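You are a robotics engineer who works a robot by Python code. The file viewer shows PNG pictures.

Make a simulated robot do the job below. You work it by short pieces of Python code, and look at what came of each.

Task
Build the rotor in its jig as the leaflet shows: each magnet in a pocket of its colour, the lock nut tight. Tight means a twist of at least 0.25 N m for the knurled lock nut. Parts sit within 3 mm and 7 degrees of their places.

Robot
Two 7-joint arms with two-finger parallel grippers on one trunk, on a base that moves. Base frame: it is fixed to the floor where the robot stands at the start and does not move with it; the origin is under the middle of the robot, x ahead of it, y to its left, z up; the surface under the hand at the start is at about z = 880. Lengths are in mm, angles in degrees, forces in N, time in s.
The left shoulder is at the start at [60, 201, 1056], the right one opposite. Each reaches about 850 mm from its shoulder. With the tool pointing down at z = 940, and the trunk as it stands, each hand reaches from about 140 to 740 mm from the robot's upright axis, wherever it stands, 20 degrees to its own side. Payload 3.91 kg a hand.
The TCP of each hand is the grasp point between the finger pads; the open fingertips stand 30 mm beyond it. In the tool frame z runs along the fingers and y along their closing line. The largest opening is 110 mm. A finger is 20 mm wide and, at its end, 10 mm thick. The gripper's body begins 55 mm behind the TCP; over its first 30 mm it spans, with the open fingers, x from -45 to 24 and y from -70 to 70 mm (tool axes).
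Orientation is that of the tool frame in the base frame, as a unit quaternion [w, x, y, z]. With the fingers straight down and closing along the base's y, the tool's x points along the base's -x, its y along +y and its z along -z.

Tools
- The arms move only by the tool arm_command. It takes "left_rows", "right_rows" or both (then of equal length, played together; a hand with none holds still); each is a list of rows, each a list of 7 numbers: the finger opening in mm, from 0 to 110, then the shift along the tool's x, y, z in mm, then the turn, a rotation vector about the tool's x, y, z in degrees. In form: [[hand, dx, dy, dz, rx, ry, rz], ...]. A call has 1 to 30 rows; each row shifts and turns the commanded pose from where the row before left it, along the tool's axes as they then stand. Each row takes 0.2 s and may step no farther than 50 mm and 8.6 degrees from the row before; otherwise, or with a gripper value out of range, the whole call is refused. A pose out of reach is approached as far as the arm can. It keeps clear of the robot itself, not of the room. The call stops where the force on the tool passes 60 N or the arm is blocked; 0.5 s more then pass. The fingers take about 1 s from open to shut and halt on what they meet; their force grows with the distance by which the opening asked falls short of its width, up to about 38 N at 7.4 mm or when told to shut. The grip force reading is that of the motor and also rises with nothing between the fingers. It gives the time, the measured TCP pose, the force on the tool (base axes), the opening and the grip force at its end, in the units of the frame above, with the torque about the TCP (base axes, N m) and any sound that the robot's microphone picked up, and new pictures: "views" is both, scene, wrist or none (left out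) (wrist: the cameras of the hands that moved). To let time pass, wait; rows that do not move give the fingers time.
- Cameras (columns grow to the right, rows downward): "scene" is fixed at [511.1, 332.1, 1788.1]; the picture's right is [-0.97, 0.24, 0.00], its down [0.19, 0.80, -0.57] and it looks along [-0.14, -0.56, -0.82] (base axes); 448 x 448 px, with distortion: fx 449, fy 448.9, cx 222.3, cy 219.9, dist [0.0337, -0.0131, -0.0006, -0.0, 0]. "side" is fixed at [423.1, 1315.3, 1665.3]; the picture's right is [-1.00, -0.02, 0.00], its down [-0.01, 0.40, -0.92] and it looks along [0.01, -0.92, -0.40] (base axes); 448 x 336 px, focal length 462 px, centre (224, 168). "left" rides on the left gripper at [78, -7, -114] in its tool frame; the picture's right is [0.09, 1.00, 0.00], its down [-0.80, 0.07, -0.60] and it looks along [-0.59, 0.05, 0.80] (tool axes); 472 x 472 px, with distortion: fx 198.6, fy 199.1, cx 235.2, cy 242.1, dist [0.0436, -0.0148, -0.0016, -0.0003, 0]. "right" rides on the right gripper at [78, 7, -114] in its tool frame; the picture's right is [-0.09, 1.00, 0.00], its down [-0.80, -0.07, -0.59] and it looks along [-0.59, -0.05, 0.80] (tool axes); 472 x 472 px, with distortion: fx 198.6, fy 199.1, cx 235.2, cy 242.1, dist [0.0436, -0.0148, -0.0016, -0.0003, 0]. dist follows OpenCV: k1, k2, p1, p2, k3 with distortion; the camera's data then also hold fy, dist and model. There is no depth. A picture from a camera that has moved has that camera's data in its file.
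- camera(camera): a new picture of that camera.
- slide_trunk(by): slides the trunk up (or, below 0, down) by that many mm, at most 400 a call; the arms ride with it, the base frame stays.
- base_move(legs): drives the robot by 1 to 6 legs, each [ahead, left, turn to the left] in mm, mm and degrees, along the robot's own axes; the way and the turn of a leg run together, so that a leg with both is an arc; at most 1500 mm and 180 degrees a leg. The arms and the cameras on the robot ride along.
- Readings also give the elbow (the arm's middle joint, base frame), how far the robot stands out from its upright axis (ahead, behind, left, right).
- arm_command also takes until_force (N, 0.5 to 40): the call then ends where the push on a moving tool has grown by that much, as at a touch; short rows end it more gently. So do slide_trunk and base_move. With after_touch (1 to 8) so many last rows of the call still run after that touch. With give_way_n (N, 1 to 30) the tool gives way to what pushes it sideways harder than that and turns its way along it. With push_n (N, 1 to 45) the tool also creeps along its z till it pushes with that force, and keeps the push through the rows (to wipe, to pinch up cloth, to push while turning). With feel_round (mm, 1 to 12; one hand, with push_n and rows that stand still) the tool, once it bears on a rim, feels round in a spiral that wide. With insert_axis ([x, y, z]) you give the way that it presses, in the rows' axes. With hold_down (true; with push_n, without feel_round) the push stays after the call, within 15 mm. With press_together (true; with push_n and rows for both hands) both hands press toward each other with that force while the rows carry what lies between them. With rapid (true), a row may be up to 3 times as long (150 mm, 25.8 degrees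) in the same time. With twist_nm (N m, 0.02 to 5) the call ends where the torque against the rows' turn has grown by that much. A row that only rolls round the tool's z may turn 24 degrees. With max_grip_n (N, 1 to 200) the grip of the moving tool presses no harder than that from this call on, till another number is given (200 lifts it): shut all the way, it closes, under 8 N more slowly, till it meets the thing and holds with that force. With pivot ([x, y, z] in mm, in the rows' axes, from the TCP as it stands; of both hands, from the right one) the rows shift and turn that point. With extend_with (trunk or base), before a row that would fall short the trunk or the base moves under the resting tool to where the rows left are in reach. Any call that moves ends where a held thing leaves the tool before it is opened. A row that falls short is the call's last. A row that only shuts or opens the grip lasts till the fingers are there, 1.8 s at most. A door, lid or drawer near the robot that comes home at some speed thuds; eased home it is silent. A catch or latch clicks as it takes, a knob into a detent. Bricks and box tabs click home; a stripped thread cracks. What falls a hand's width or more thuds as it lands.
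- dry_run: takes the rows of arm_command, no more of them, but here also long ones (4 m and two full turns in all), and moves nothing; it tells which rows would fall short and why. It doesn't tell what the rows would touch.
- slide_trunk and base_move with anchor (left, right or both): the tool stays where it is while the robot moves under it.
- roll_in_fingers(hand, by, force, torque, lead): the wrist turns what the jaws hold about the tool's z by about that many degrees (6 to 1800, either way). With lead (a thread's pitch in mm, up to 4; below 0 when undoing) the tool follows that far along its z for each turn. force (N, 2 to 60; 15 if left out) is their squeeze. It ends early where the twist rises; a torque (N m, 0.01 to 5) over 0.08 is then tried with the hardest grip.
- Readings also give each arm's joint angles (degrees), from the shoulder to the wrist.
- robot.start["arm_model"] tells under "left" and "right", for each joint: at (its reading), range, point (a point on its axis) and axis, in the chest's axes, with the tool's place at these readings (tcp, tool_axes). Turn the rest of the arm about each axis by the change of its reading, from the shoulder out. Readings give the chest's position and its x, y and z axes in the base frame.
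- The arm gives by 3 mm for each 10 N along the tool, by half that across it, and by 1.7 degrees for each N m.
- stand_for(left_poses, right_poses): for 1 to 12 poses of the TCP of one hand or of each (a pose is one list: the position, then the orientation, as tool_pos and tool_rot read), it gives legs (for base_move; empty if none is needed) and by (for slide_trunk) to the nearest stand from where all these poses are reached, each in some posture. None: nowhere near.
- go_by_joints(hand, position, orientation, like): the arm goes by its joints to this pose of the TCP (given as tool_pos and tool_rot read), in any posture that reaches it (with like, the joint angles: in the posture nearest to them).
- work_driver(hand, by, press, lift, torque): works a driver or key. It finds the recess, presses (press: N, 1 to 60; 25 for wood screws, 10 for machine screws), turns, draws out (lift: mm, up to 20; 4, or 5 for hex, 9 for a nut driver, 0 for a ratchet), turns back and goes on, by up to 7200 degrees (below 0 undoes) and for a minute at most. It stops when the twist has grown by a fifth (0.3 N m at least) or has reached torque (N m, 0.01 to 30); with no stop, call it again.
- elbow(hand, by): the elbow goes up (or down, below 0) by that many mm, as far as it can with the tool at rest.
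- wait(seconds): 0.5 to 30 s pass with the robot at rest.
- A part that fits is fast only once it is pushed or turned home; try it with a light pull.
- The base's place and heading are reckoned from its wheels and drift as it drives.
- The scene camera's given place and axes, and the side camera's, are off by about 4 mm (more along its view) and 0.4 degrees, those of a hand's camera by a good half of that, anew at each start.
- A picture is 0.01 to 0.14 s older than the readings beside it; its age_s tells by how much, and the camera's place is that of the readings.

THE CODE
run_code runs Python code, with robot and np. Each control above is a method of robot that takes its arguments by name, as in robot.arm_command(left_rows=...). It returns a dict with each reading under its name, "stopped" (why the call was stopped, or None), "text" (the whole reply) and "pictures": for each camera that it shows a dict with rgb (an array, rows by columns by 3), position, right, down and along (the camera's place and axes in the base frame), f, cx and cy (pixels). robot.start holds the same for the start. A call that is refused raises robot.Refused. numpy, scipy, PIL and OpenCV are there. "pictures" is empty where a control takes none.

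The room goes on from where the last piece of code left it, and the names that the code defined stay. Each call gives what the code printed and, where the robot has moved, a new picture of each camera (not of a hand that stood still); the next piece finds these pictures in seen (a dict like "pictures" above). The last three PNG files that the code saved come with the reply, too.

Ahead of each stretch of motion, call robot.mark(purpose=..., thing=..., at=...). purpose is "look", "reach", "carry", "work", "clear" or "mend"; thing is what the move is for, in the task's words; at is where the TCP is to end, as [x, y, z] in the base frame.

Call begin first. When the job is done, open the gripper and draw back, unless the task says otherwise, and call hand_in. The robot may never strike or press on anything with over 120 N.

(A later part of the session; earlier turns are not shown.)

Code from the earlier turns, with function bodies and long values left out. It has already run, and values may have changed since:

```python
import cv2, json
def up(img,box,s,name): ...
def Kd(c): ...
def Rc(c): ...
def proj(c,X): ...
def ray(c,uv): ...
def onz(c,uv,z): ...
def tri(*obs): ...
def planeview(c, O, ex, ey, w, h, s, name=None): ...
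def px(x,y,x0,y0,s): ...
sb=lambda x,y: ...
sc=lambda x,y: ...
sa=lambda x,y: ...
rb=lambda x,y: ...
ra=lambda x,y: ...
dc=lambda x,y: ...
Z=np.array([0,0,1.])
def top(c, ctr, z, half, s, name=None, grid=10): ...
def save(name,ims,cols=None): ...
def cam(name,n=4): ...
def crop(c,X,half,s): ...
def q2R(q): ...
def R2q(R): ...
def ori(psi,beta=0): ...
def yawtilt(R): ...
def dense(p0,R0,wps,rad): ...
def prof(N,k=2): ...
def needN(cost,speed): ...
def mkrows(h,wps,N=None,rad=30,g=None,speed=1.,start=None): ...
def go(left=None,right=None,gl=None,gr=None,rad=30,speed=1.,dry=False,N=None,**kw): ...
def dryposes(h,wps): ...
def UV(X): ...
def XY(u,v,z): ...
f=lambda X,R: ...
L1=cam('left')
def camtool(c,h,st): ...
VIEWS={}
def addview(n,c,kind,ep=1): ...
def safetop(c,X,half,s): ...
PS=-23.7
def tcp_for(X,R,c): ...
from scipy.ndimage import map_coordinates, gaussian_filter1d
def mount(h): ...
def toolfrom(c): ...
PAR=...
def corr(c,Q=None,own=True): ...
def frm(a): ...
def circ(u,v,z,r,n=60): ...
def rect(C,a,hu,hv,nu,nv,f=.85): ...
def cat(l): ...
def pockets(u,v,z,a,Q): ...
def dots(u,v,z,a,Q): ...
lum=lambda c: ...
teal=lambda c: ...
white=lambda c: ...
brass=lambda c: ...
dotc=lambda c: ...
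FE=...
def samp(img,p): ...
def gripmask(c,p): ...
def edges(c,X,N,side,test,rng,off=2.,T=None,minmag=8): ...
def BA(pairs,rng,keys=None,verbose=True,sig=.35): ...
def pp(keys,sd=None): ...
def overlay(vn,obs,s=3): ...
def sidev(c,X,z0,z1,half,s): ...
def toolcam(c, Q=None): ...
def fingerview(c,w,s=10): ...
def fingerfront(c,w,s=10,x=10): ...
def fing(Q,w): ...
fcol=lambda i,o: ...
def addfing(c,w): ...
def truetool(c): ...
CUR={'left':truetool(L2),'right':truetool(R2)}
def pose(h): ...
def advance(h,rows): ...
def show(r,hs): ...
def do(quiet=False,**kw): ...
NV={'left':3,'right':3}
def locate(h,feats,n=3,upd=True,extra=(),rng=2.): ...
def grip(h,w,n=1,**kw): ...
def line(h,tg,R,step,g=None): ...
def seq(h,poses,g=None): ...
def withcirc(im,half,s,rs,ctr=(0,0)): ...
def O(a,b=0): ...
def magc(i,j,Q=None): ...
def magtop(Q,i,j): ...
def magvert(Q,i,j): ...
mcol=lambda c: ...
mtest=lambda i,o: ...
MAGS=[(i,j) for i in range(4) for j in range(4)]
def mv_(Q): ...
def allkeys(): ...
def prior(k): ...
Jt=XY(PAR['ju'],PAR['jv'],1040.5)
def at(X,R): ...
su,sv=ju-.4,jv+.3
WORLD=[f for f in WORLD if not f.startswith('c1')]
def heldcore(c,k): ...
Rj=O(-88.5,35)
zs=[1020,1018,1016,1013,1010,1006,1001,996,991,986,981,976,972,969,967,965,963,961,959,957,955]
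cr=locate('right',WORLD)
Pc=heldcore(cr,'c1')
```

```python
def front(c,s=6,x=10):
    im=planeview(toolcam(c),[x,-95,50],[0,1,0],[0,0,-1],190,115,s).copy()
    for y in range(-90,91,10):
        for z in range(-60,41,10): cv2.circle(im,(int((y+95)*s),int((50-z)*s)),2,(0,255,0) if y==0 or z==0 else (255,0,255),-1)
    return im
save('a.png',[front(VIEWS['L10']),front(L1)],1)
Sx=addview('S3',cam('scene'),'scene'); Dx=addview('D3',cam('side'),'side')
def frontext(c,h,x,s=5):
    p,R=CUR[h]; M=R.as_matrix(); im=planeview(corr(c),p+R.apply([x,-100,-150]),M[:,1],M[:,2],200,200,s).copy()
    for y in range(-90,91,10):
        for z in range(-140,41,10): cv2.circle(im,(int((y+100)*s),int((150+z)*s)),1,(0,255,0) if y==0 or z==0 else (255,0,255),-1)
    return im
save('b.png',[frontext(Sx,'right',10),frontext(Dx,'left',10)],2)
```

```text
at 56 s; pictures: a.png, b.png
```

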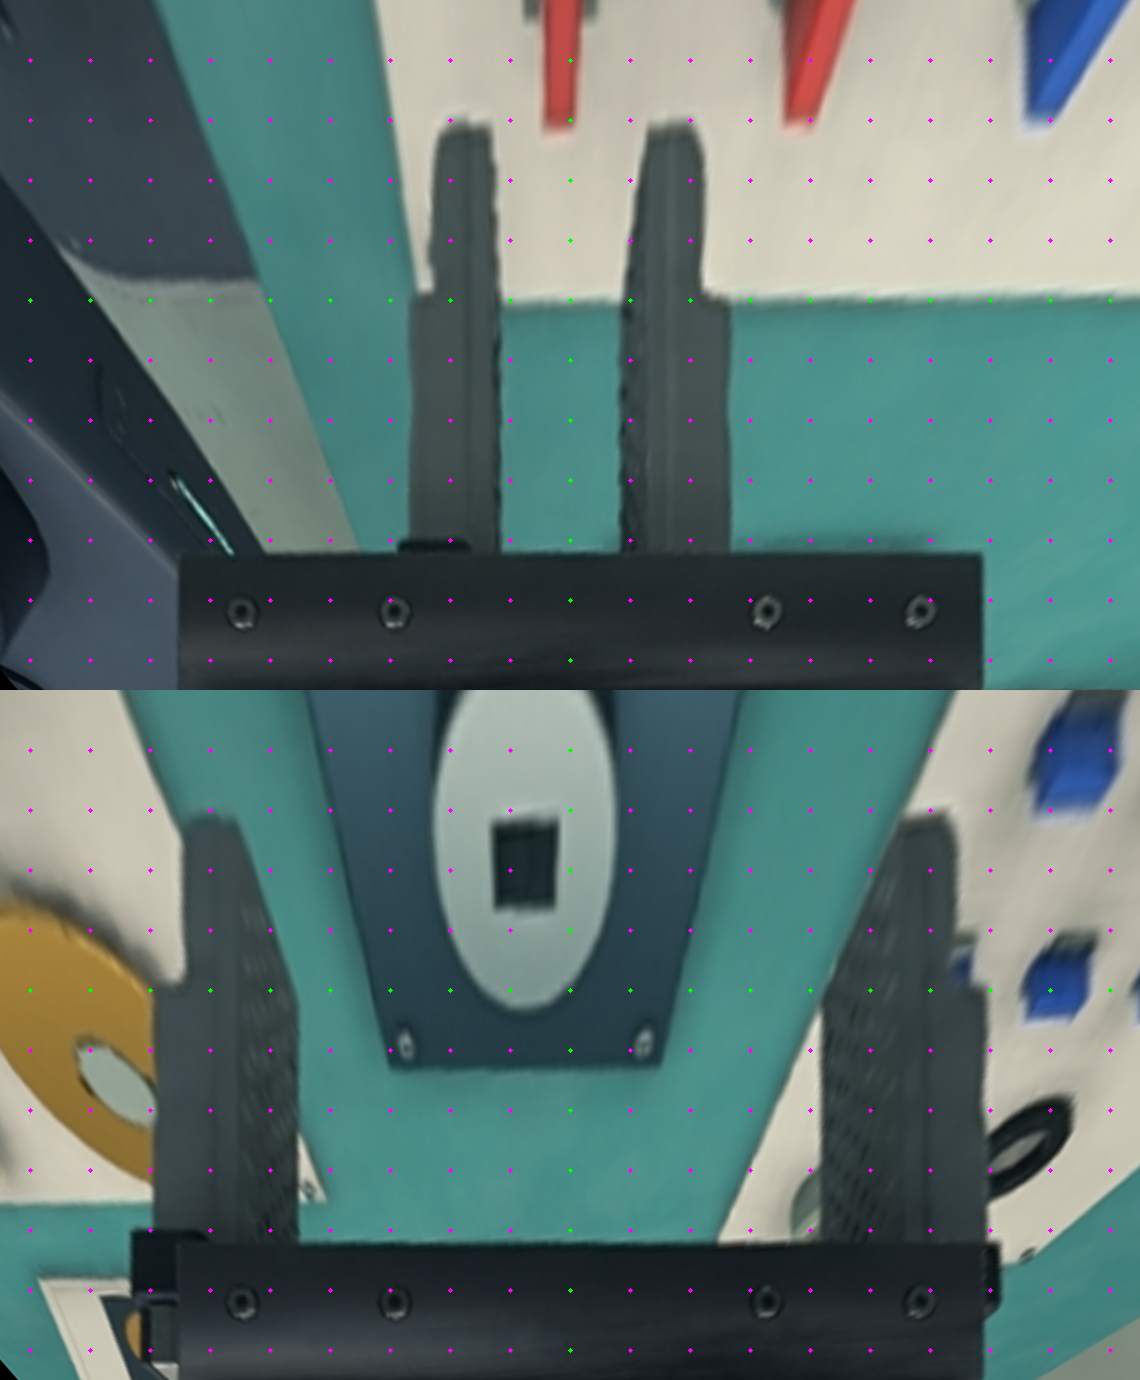

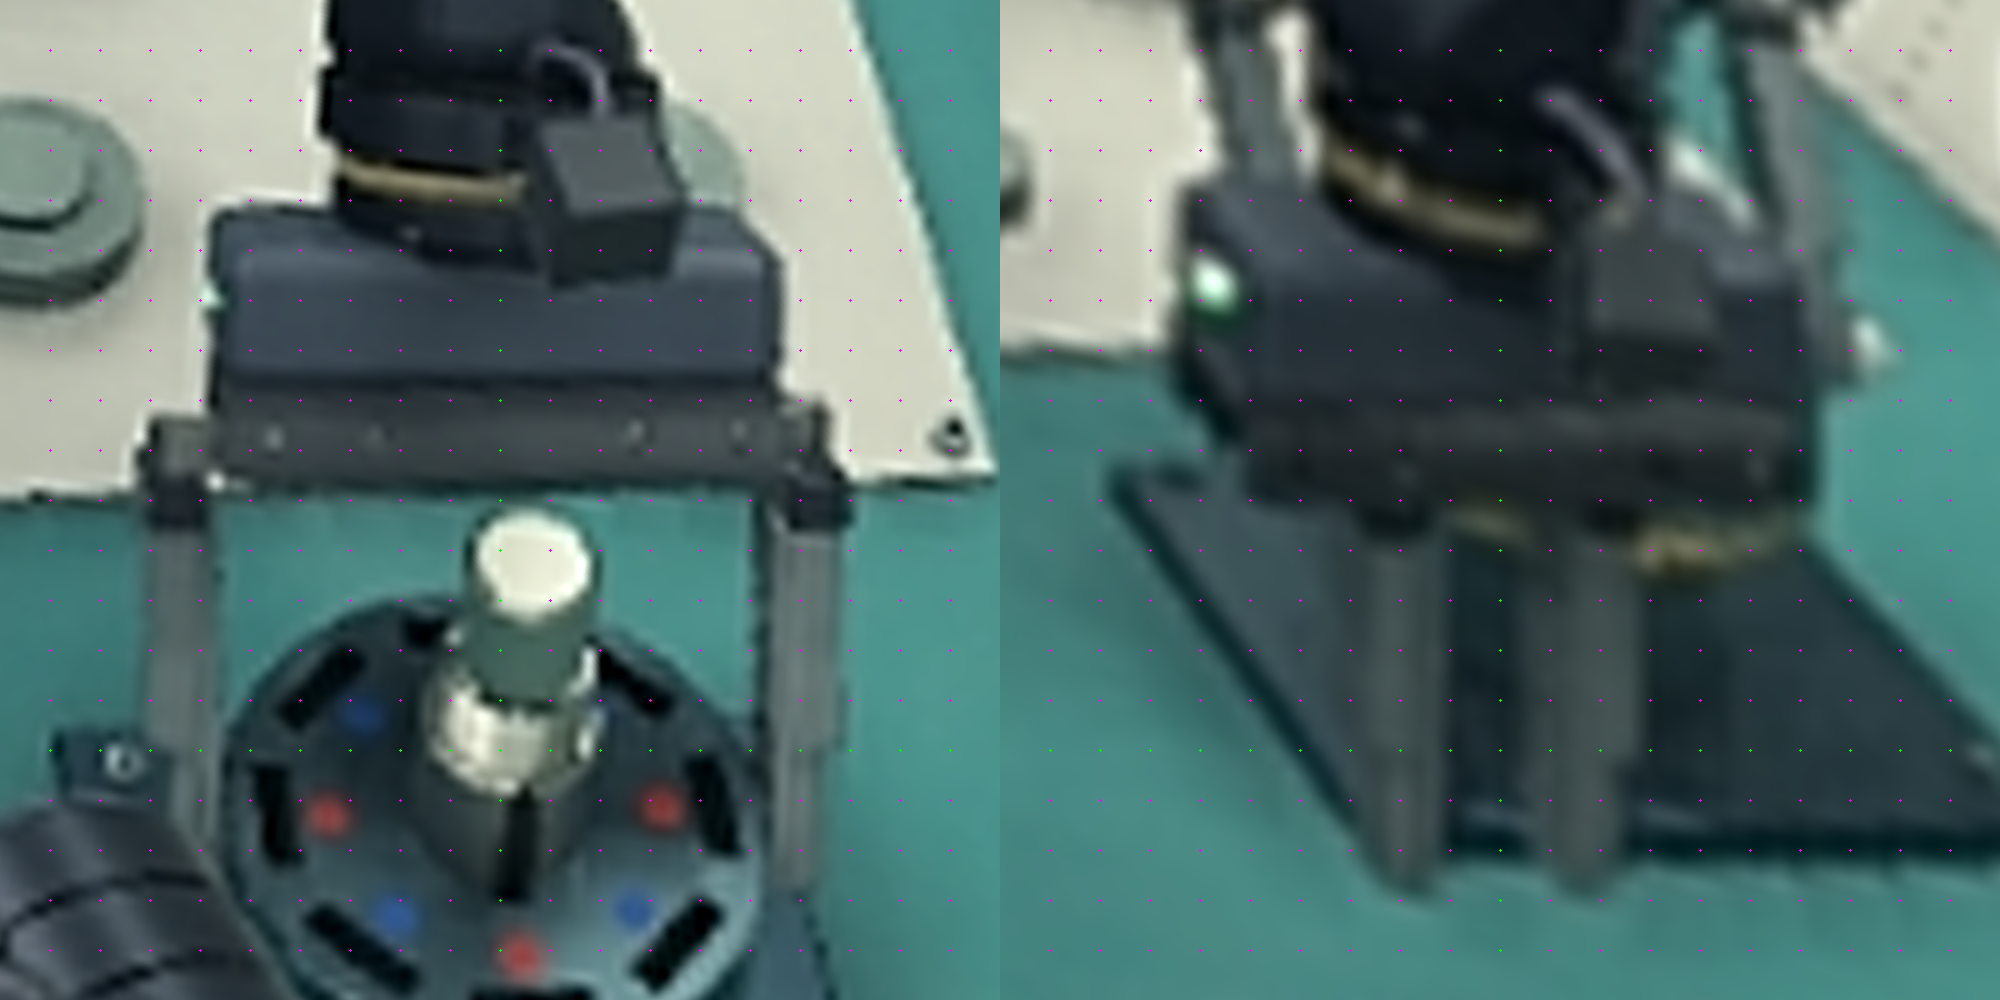

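```python
p,R=CUR['right']
robot.mark(purpose='clear',thing='first core',at=(p+XY(0,-70,45)).tolist())
r=grip('right',110)
a2=PAR['c2a']; Rc2=O(-90+a2,35); hx2=frm(a2)[1]; C2=XY(PAR['c2u'],PAR['c2v'],914.3); hx=frm(1.6)[1]
wr=[(p-45*hx,R),(p-110*hx+[0,0,40],R),(tcp_for(C2-30*hx2+[0,0,85],Rc2,23),Rc2),(tcp_for(C2-30*hx2,Rc2,23),Rc2)]
go(right=wr,dry=True,rad=[22,40,35])
GZ=931.5
m=magc(0,0); wl=[(np.r_[m[:2],GZ+25],O(-89.83)),(np.r_[m[:2],GZ],O(-89.83))]
robot.mark(purpose='reach',thing='red magnet (left hand); right hand to the second core',at=wl[-1][0].tolist())
go(left=wl,right=wr,gl=18,rad={'right':[22,40,35],'left':5},speed=.65)
cr=locate('right',WORLD); cl=locate('left',WORLD)
up(cl['rgb'],(170,130,310,270),7,'a.png')
```

```text
right UV [ 505.7 -101.6  974. ] read-cur [0.8 0.1 0.1] yaw -88.4 [-0.2, 34.9, -0.1] F [ 1.9 -0.1  0.5] T [ 0.03 -0.05  0.04] w 109.9 0.1
  t 57.3 stopped None []
13 every row is in reach
left UV [393.8 121.9 930.6] read-cur [-0.8  0.2 -0.9] yaw -89.6 [0.1, 0.2, 0.0] F [0.2 0.8 0.2] T [-0.02 -0.02  0.01] w 18.3 0.0
right UV [ 408.9 -521.3  933.9] read-cur [-0.9 -0.9  0.8] yaw -120.3 [0.1, 35.0, 0.0] F [ 0.2 -0.  -0.9] T [-0.02  0.    0.01] w 109.9 0.1
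  t 62.3 stopped None []
R17 n 223 vis UV [ 408.1 -521.1  933.5] yaw -120.26 [0.11, 35.1, 0.03] vis-cur [-1.7 -0.7  0.4] [-0.09  0.1   0.31] own [-0.37  0.61  1.44 -0.03 -0.01 -0.12] sd [0.11 0.12 0.09]
L11 n 135 vis UV [394.7 121.9 930.9] yaw -89.66 [0.12, 0.17, 0.0] vis-cur [ 0.1  0.1 -0.6] [ 0.12  0.17 -0.17] own [ 0.61 -0.62  0.29 -0.    0.04 -0.03] sd [0.14 0.12 0.11]
at 62 s; pictures: scene, right, left, side, a.png
```

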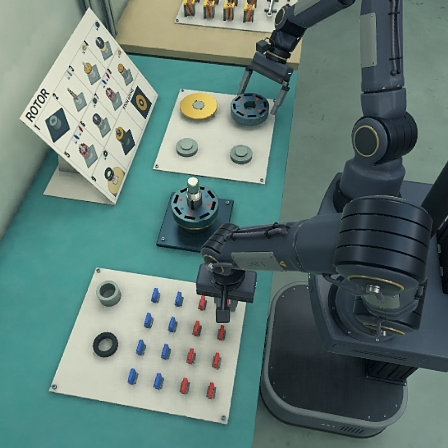

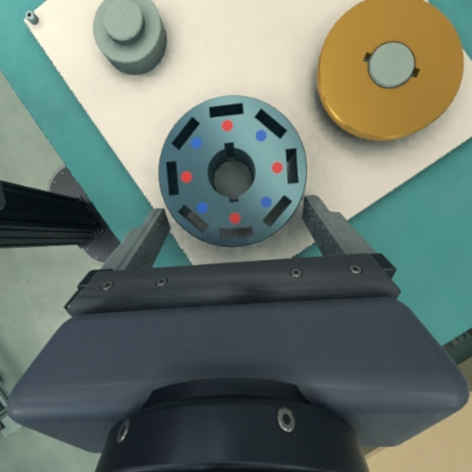

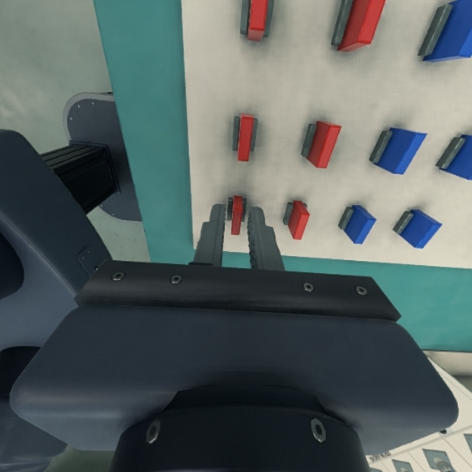

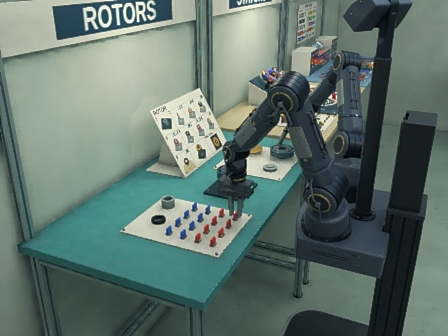

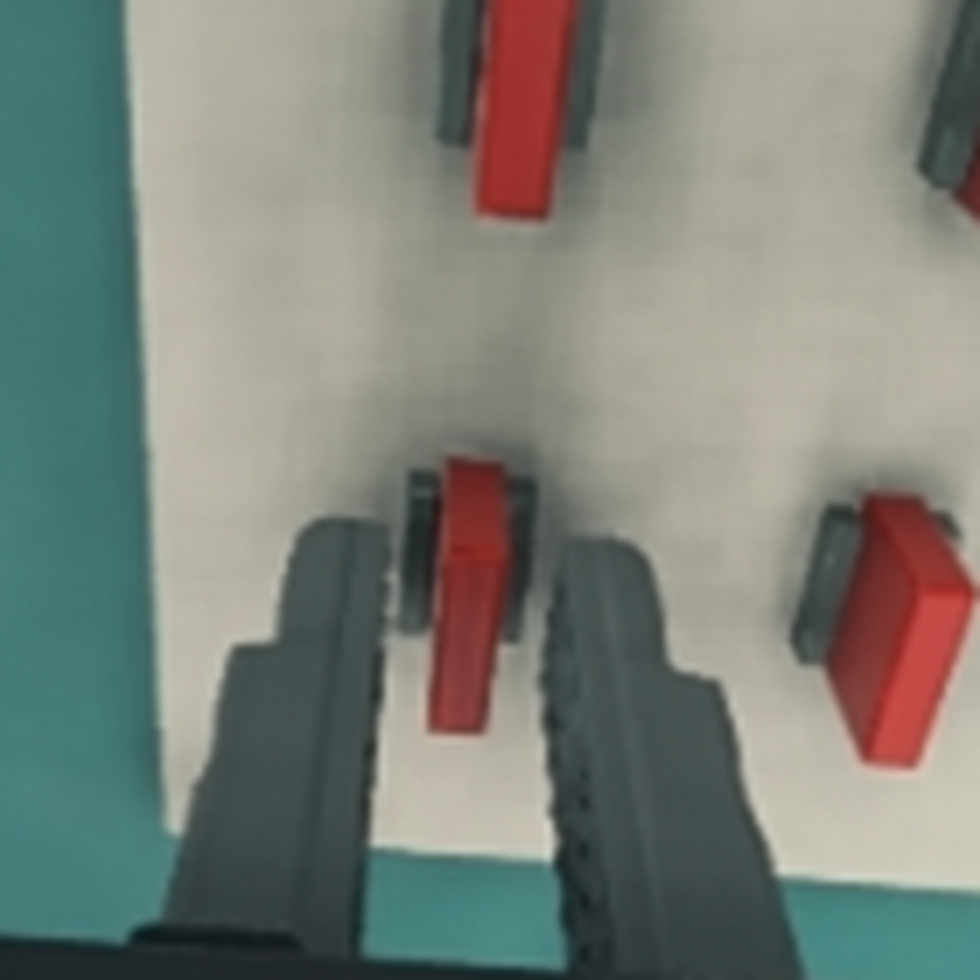

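```python
robot.mark(purpose='reach',thing='red magnet',at=CUR['left'][0].tolist())
r=grip('left',0)
cg=locate('left',WORLD)
def inhand_view(c,s=14):
    tc=toolcam(c)
    a=planeview(tc,[12,-15,56],[0,1,0],[0,0,-1],30,50,s).copy()
    for y in range(-15,16,5):
        for z in range(10,56,5): cv2.circle(a,(int((y+15)*s),int((56-z)*s)),1,(0,255,0) if y==0 or z==30 else (255,255,0),-1)
    b=planeview(tc,[25,-15,20.5],[0,1,0],[-1,0,0],30,50,s).copy()
    for y in range(-15,16,5):
        for x in range(-20,26,5): cv2.circle(b,(int((y+15)*s),int((25-x)*s)),1,(0,255,0) if y==0 or x==0 else (255,255,0),-1)
    return [a,b]
save('a.png',inhand_view(VIEWS['L11'])+inhand_view(cg))
```

```text
left UV [393.6 121.2 930.6] read-cur [-1.2 -0.6 -0.3] yaw -89.6 [0.1, 0.2, 0.0] F [-0.   0.3 -0.2] T [ 0.02  0.01 -0.02] w 6.0 38.3
  t 63.1 stopped None []
L12 n 123 vis UV [394.6 121.2 930.9] yaw -89.66 [0.17, 0.21, 0.0] vis-cur [-0.2 -0.7  0. ] [ 0.06  0.04 -0.  ] own [ 0.98 -0.58 -0.23 -0.02  0.03 -0.08] sd [0.14 0.13 0.11]
at 63 s; pictures: scene, left, side, a.png
```

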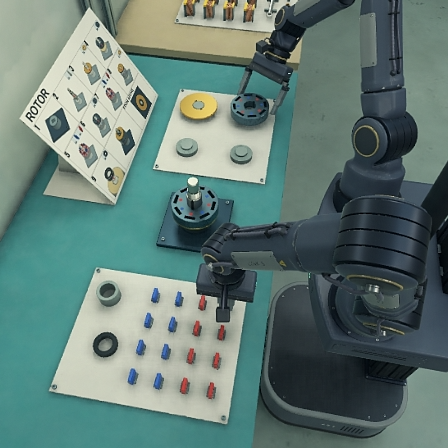

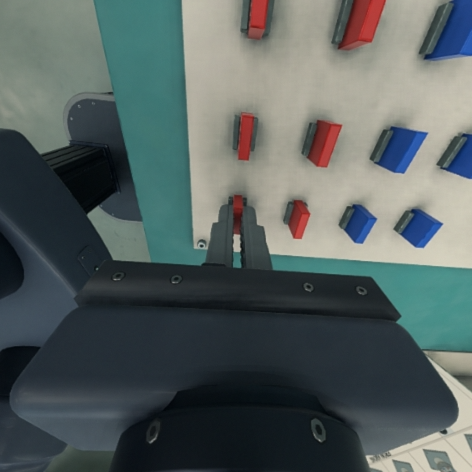

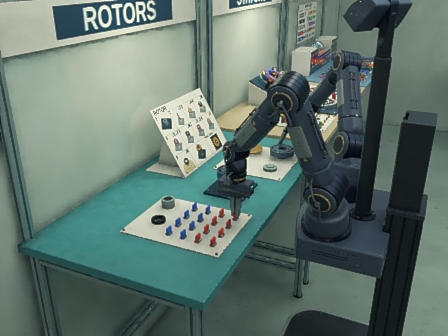

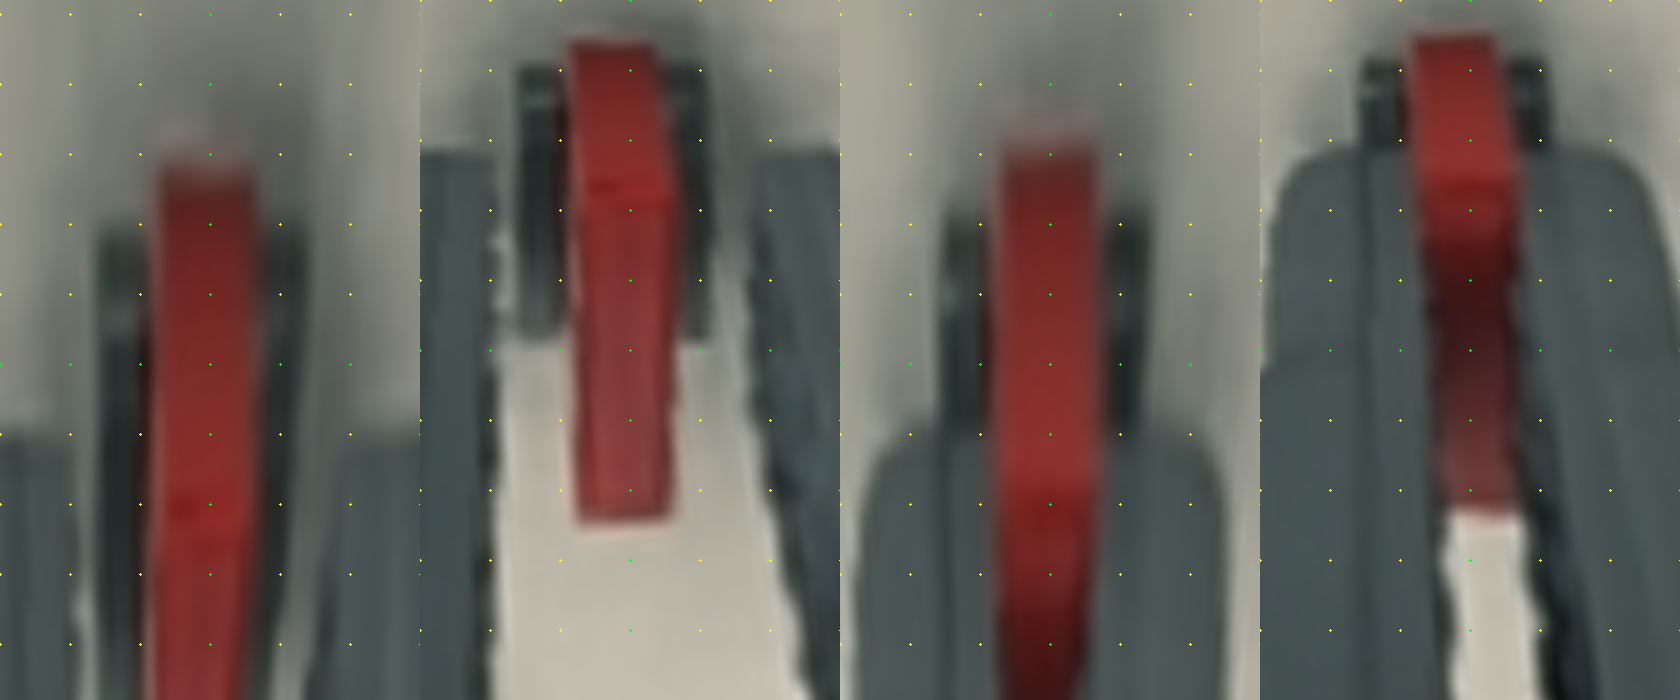

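```python
PAR.update(ku=504.6,kv=-88.0,ka=0.,kz=966.5)
def pockets2(Q,which): return cat([rect(XY(Q['ku'],Q['kv'],Q['kz'])+Q['kr']*frm(Q['ka']+45*i)[0],Q['ka']+45*i,Q['kw'],Q['kl'],2,6,.65) for i in which])
EMPTY=list(range(8))
FE['kk']=(lambda Q:pockets2(Q,EMPTY),'hand',lambda i,o:(lum(o)>1.5*lum(i))&(o[:,2]>1.12*o[:,0])&(o[:,1]>1.12*o[:,0]))
FE['kd']=(lambda Q:dots(Q['ku'],Q['kv'],Q['kz'],Q['ka'],Q),'hand',lambda i,o:((i[:,0]>1.3*i[:,1])|(i[:,2]>1.3*i[:,1]))&(o[:,2]>1.1*o[:,0]))
FE['kt']=(lambda Q:circ(Q['ku'],Q['kv'],Q['kz'],Q['cr']),'far',lambda i,o:(i[:,2]>1.1*i[:,0])&(teal(o)|(lum(o)<.7*lum(i))))
MB=46.0  # magnet bottom, tool z
def pocket(i): return XY(PAR['ku'],PAR['kv'],PAR['kz'])+PAR['kr']*frm(PAR['ka']+45*i)[0]
def tcpover(i,R,gap,off=(0,0)): return pocket(i)+[0,0,gap]-R.apply([off[0],off[1],MB])
p,R=CUR['left']; Rm=O(-90); tg=tcpover(4,Rm,4)
robot.mark(purpose='carry',thing='red magnet',at=tcpover(4,Rm,-14).tolist())
MAGS.remove((0,0))
go(left=[(p+[0,0,60],O(-89.83)),(tg+XY(-12,50,22),Rm),(tg+[0,0,22],Rm),(tg,Rm)],rad=[30,25,11],speed=.7)
cl=locate('left',WORLD)
obs,sd=BA({cl['name']:['kk','kd']},3,['ku','kv','ka','kz']);obs,sd=BA({cl['name']:['kk','kd']},1.5,['ku','kv','ka','kz']); pp(['ku','kv','ka','kz'],sd)
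save('a.png',[overlay(cl['name'],obs,6)[600:1650,900:2300]]); save('b.png',inhand_view(cl))
```

```text
left UV [ 459.4  -86.7 1017.9] read-cur [-1.4  1.3  1.4] yaw -90.1 [-0.2, -0.0, 0.0] F [ 0.6 -0.3  0.1] T [-0.02 -0.01 -0.01] w 6.0 37.7
  t 66.3 stopped None []
L13 n 17 vis UV [ 460.   -86.  1017.5] yaw -90.08 [-0.29, 0.06, -0.0] vis-cur [-0.8  2.   1. ] [-0.29  0.06  0.08] own [-0.9   0.2   0.    0.01  0.03 -0.03] sd [0.29 0.26 0.38]
{'L13': (97, 0.27)}
{'L13': (107, 0.21)}
ku=505.15±0.10, kv=-88.84±0.08, ka=-2.54±0.10, kz=966.63±0.22
at 66 s; pictures: scene, left, side, a.png, b.png
```

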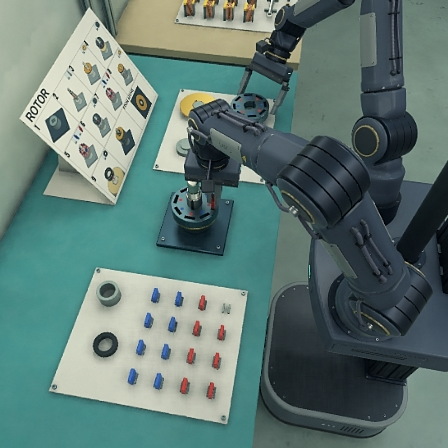

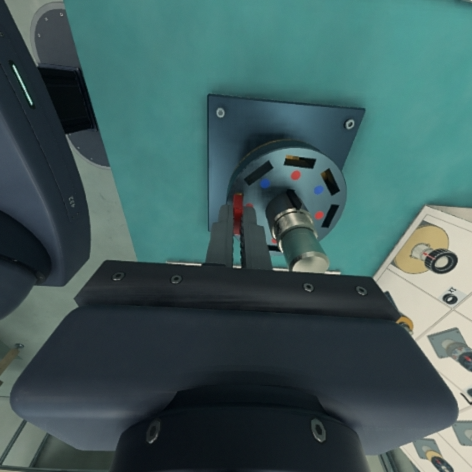

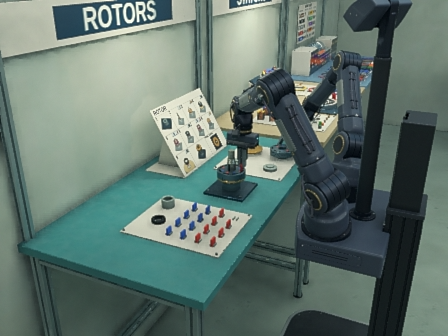

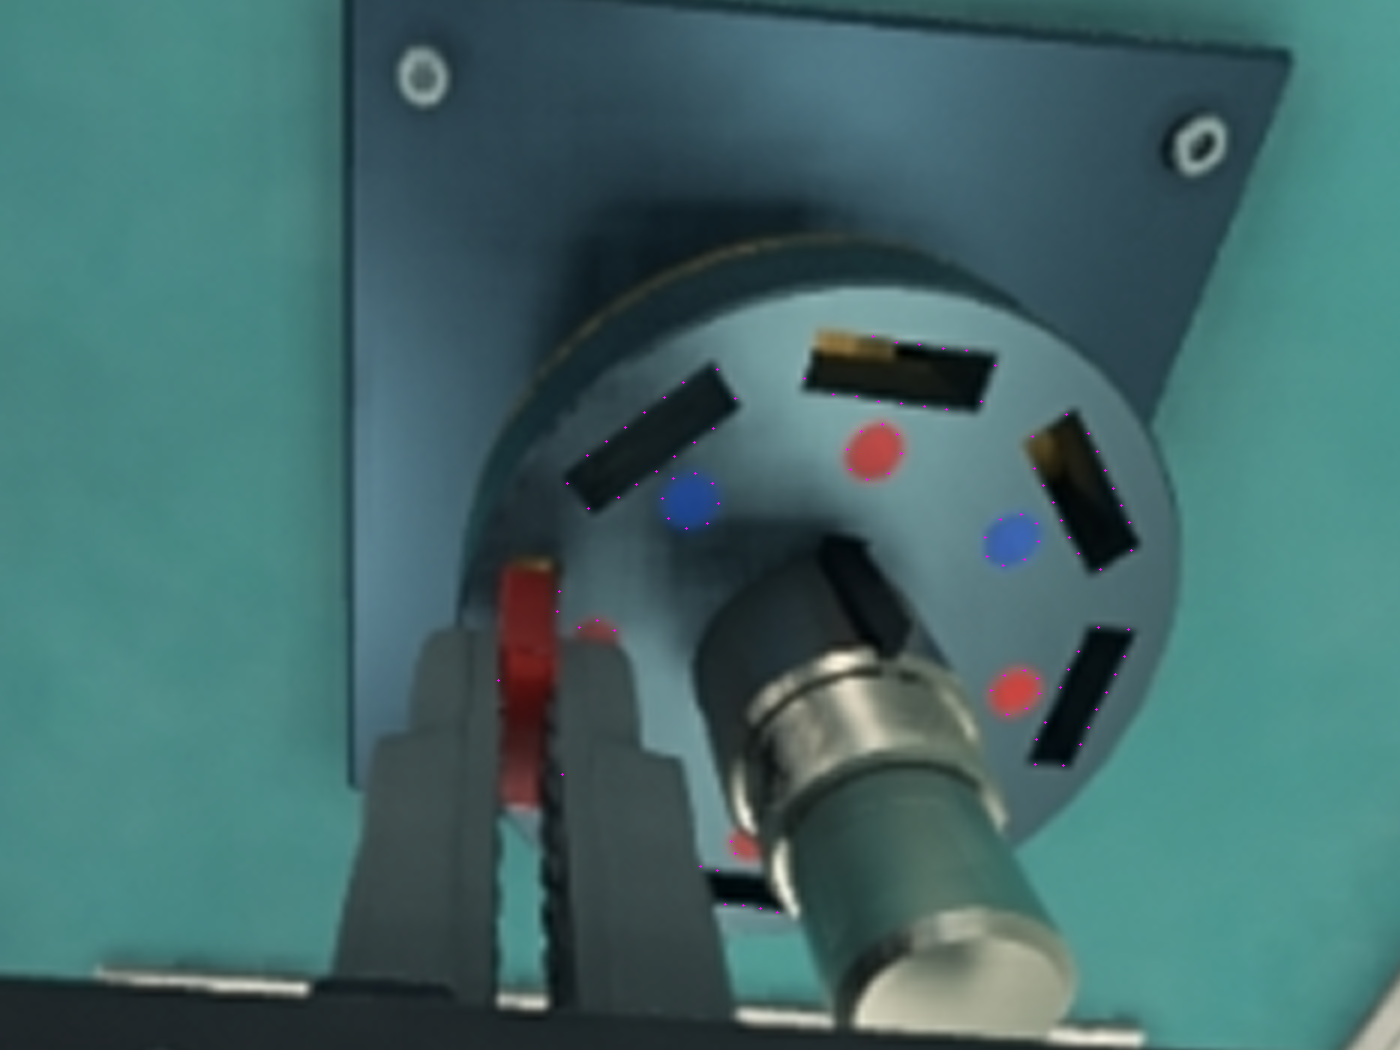

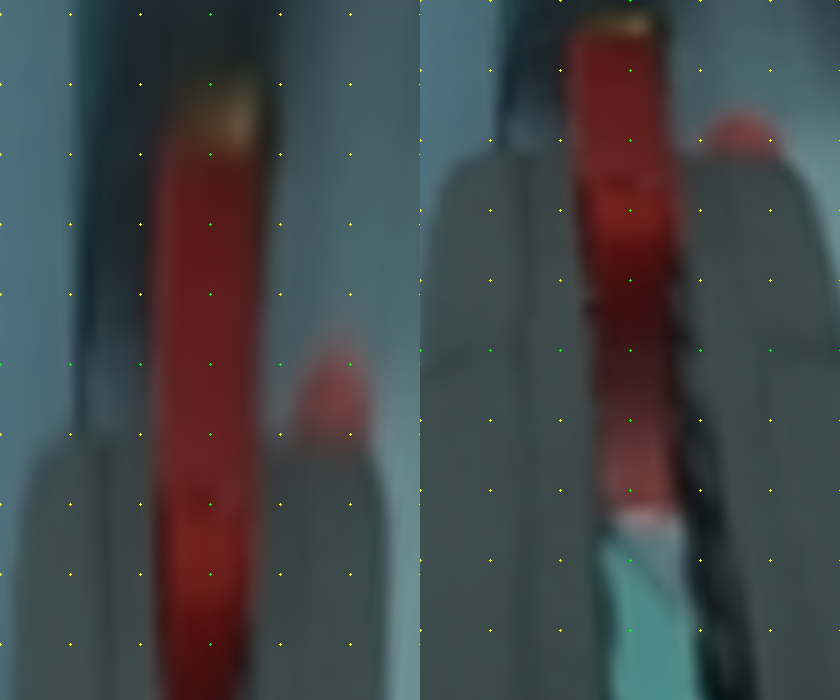

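```python
def maggx(c,gz):
    tc=toolcam(c); out=[]
    for sgn,z in((-1,gz),(1,gz+25.7)):
        xs=np.arange(-4,4,.05); ys=np.linspace(-1.5,1.5,7) if sgn>0 else np.linspace(0,2,5)
        X=np.array([[sgn*(PAR['ml']+x),y,z] for x in xs for y in ys]); pr=samp(c['rgb'].astype(np.float32),proj(tc,X)).reshape(len(xs),len(ys),3).mean(1)
        g=np.linalg.norm(gaussian_filter1d(pr,8,axis=0,order=1),axis=1); out.append(sgn*xs[g.argmax()])
    return np.round(out,2)
print(maggx(cg,930.9-PAR['mz']),maggx(VIEWS['L11'],930.9-PAR['mz']))
KEX=['ku','kv','ka','kz']
def mlook(i,img=None,free=KEX):
    nm='L'+str(NV['left']); NV['left']+=1; c=addview(nm,cam('left',3),'left'); ks=[f'{nm}_{j}' for j in range(6)]
    for k in ks: PAR[k]=0.
    fs=WORLD+['kk','kd']; sv=list(EMPTY)
    if i in EMPTY: EMPTY.remove(i)
    for rg in(3,1.5): obs,sd=BA({nm:fs},rg,ks+list(free),verbose=False)
    EMPTY[:]=sv; c['obs']=obs
    p,R=truetool(c); d=p-CUR['left'][0]; CUR['left']=(p,R); b=p+R.apply([GX,0,MB]); e=R.inv().apply(b-pocket(i)); y=yawtilt(R)
    ye=(y[0]-PS-(PAR['ka']+45*i-90)+90)%180-90
    print(nm,'n',sum(len(o[2]) for o in obs),sum(len(o[2]) for o in obs if o[1][0]=='k'),'err x %.2f y %.2f gap %.2f yaw %.2f'%(e[0],e[1],-e[2],ye),'tilt',y[1][:2].tolist(),'vis-cur(tool)',R.inv().apply(d).round(2),'core',np.round([PAR[k] for k in KEX],2))
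    c['err']=np.array([e[0],e[1],-e[2],ye])
    if img: save(img,[pocketview(c,i)])
    return c
def pocketview(c,i,s=14):
    R=truetool(c)[1]; ex=R.apply([1,0,0]); ex[2]=0; ex/=np.linalg.norm(ex); e2=frm(PAR['ka']+45*i)[1]; ex=e2*np.sign(e2@ex); ey=np.cross(-Z,ex)
    im=planeview(corr(c),pocket(i)+26*ex-22*ey,ey,-ex,44,48,s).copy()
    cv2.rectangle(im,(int((22-3.7)*s),int((26-12.3)*s)),(int((22+3.7)*s),int((26+12.3)*s)),(0,255,0),1); return im
GX=0.1
c=mlook(4,'a.png')
```

```text
[ 0.3  -0.25] [-0.4 -1. ]
L14 n 121 104 err x 1.05 y -1.02 gap 4.71 yaw 2.46 tilt [-0.29, 0.05] vis-cur(tool) [ 0.01 -0.03 -0.01] core [505.06 -88.81  -2.54 966.76]
at 66 s; pictures: a.png
```

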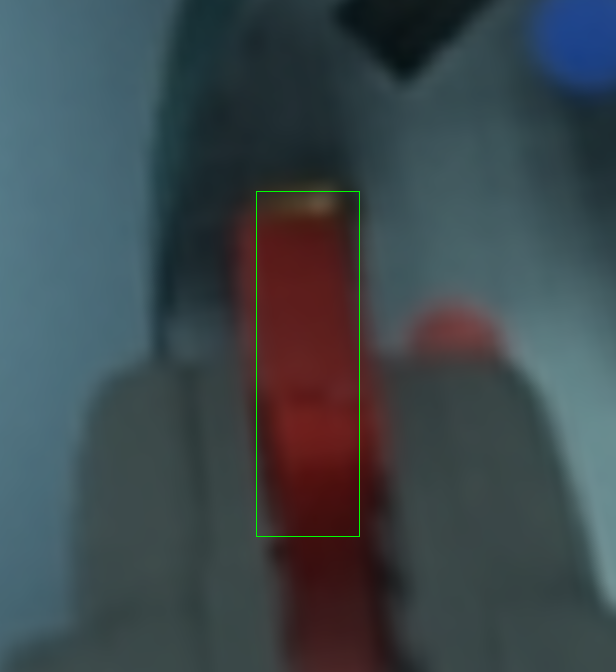

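```python
GX=0.0
def mori(i,near):
    a=PAR['ka']+45*i-90; a+=180*np.round((near-a)/180); return O(a),a
Rm,_=mori(4,-90)
r=do(left_rows=seq('left',[(tcpover(4,Rm,3,(GX,0)),Rm),(tcpover(4,Rm,1.6,(GX,0)),Rm)]))
c=mlook(4,'a.png')
```

```text
left UV [ 460.9  -87.6 1014.4] read-cur [-0.3 -0.8  0. ] yaw -92.7 [0.3, 0.0, 0.0] F [-0.3 -0.  -0.8] T [ 0.01  0.03 -0.01] w 6.0 38.2
  t 66.9 stopped None []
L15 n 133 105 err x -0.69 y -0.21 gap 1.77 yaw -0.16 tilt [0.35, -0.02] vis-cur(tool) [-0.42 -0.15 -0.55] core [504.84 -88.66  -2.7  967.14]
at 67 s; pictures: scene, left, side, a.png
```

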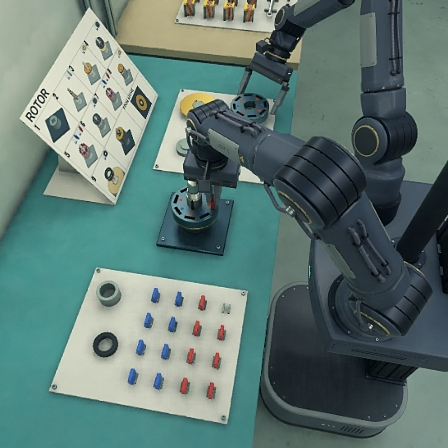

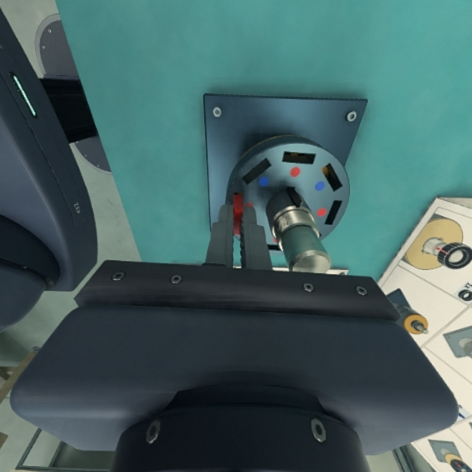

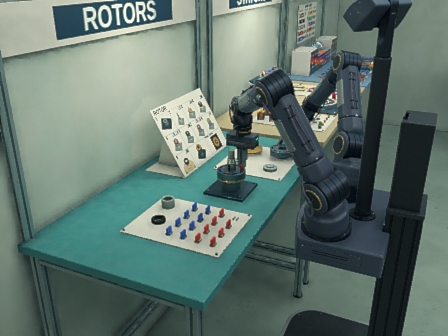

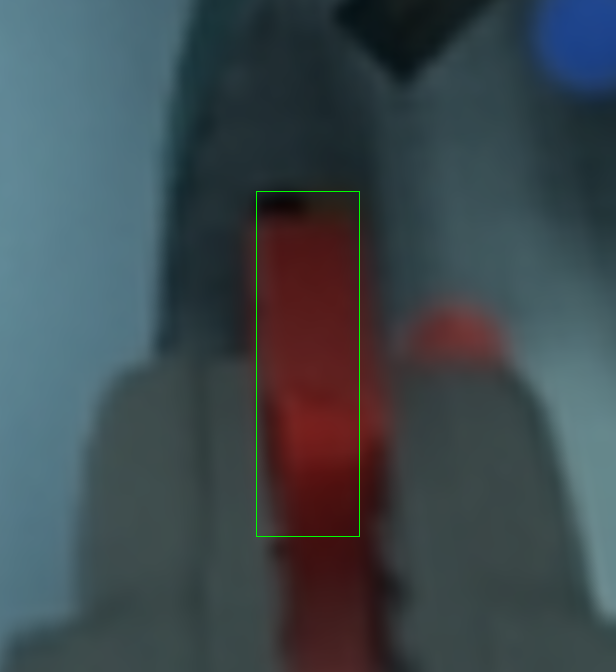

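```python
GY=-0.2
Rm,_=mori(4,-90)
r=do(left_rows=seq('left',[(tcpover(4,Rm,g,(GX,GY)),Rm) for g in(.8,-.7,-2.2,-4,-7,-10,-13,-14.2)]),until_force=4)
c=mlook(4,'a.png')
```

```text
left UV [460.1 -89.  999.4] read-cur [-1.2 -2.4  0.5] yaw -92.3 [-0.3, -0.3, 0.0] F [ 0.1 -0.1 -1. ] T [-0.04 -0.04  0.  ] w 6.0 38.4
  t 69.0 stopped None []
L16 n 130 105 err x -0.96 y -0.17 gap -13.85 yaw 0.35 tilt [-0.29, -0.28] vis-cur(tool) [-0.87 -0.41  0.1 ] core [504.96 -88.73  -2.68 966.69]
at 69 s; pictures: scene, left, side, a.png
```

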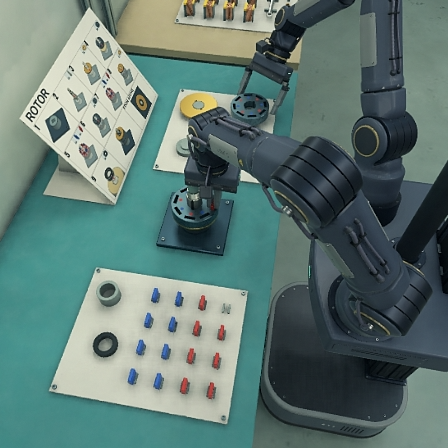

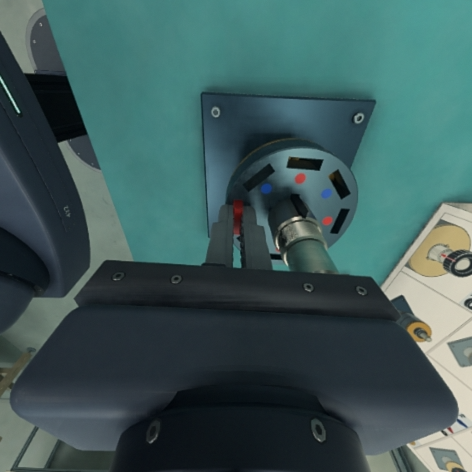

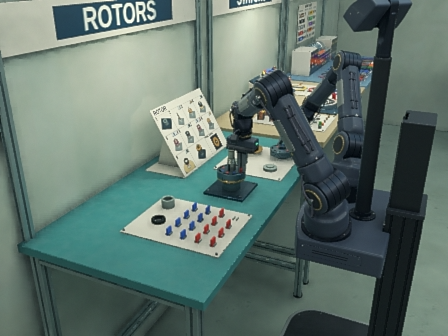

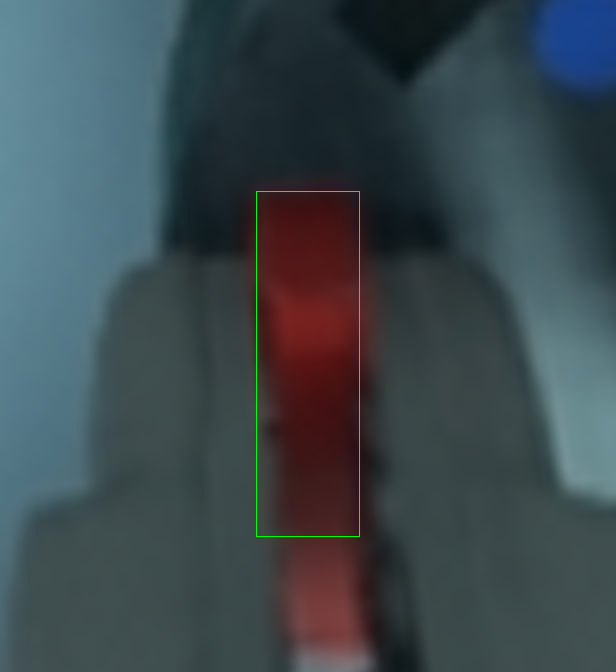

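```python
robot.mark(purpose='clear',thing='red magnet',at=CUR['left'][0].tolist())
r=grip('left',16)
c=mlook(4,'a.png'); up(c['rgb'],(190,130,370,280),6,'b.png')
```

```text
left UV [459.8 -89.2 999.7] read-cur [-1.  -1.7  0.9] yaw -92.2 [-0.1, -0.3, 0.0] F [-0.1  0.5  0.6] T [-0.01 -0.03  0.  ] w 15.9 0.1
  t 69.8 stopped None []
L17 n 131 105 err x -1.21 y -0.43 gap -13.60 yaw 0.34 tilt [-0.24, -0.22] vis-cur(tool) [-0.29 -0.19 -0.08] core [505.   -88.75  -2.69 966.51]
at 70 s; pictures: scene, left, side, a.png, b.png
```

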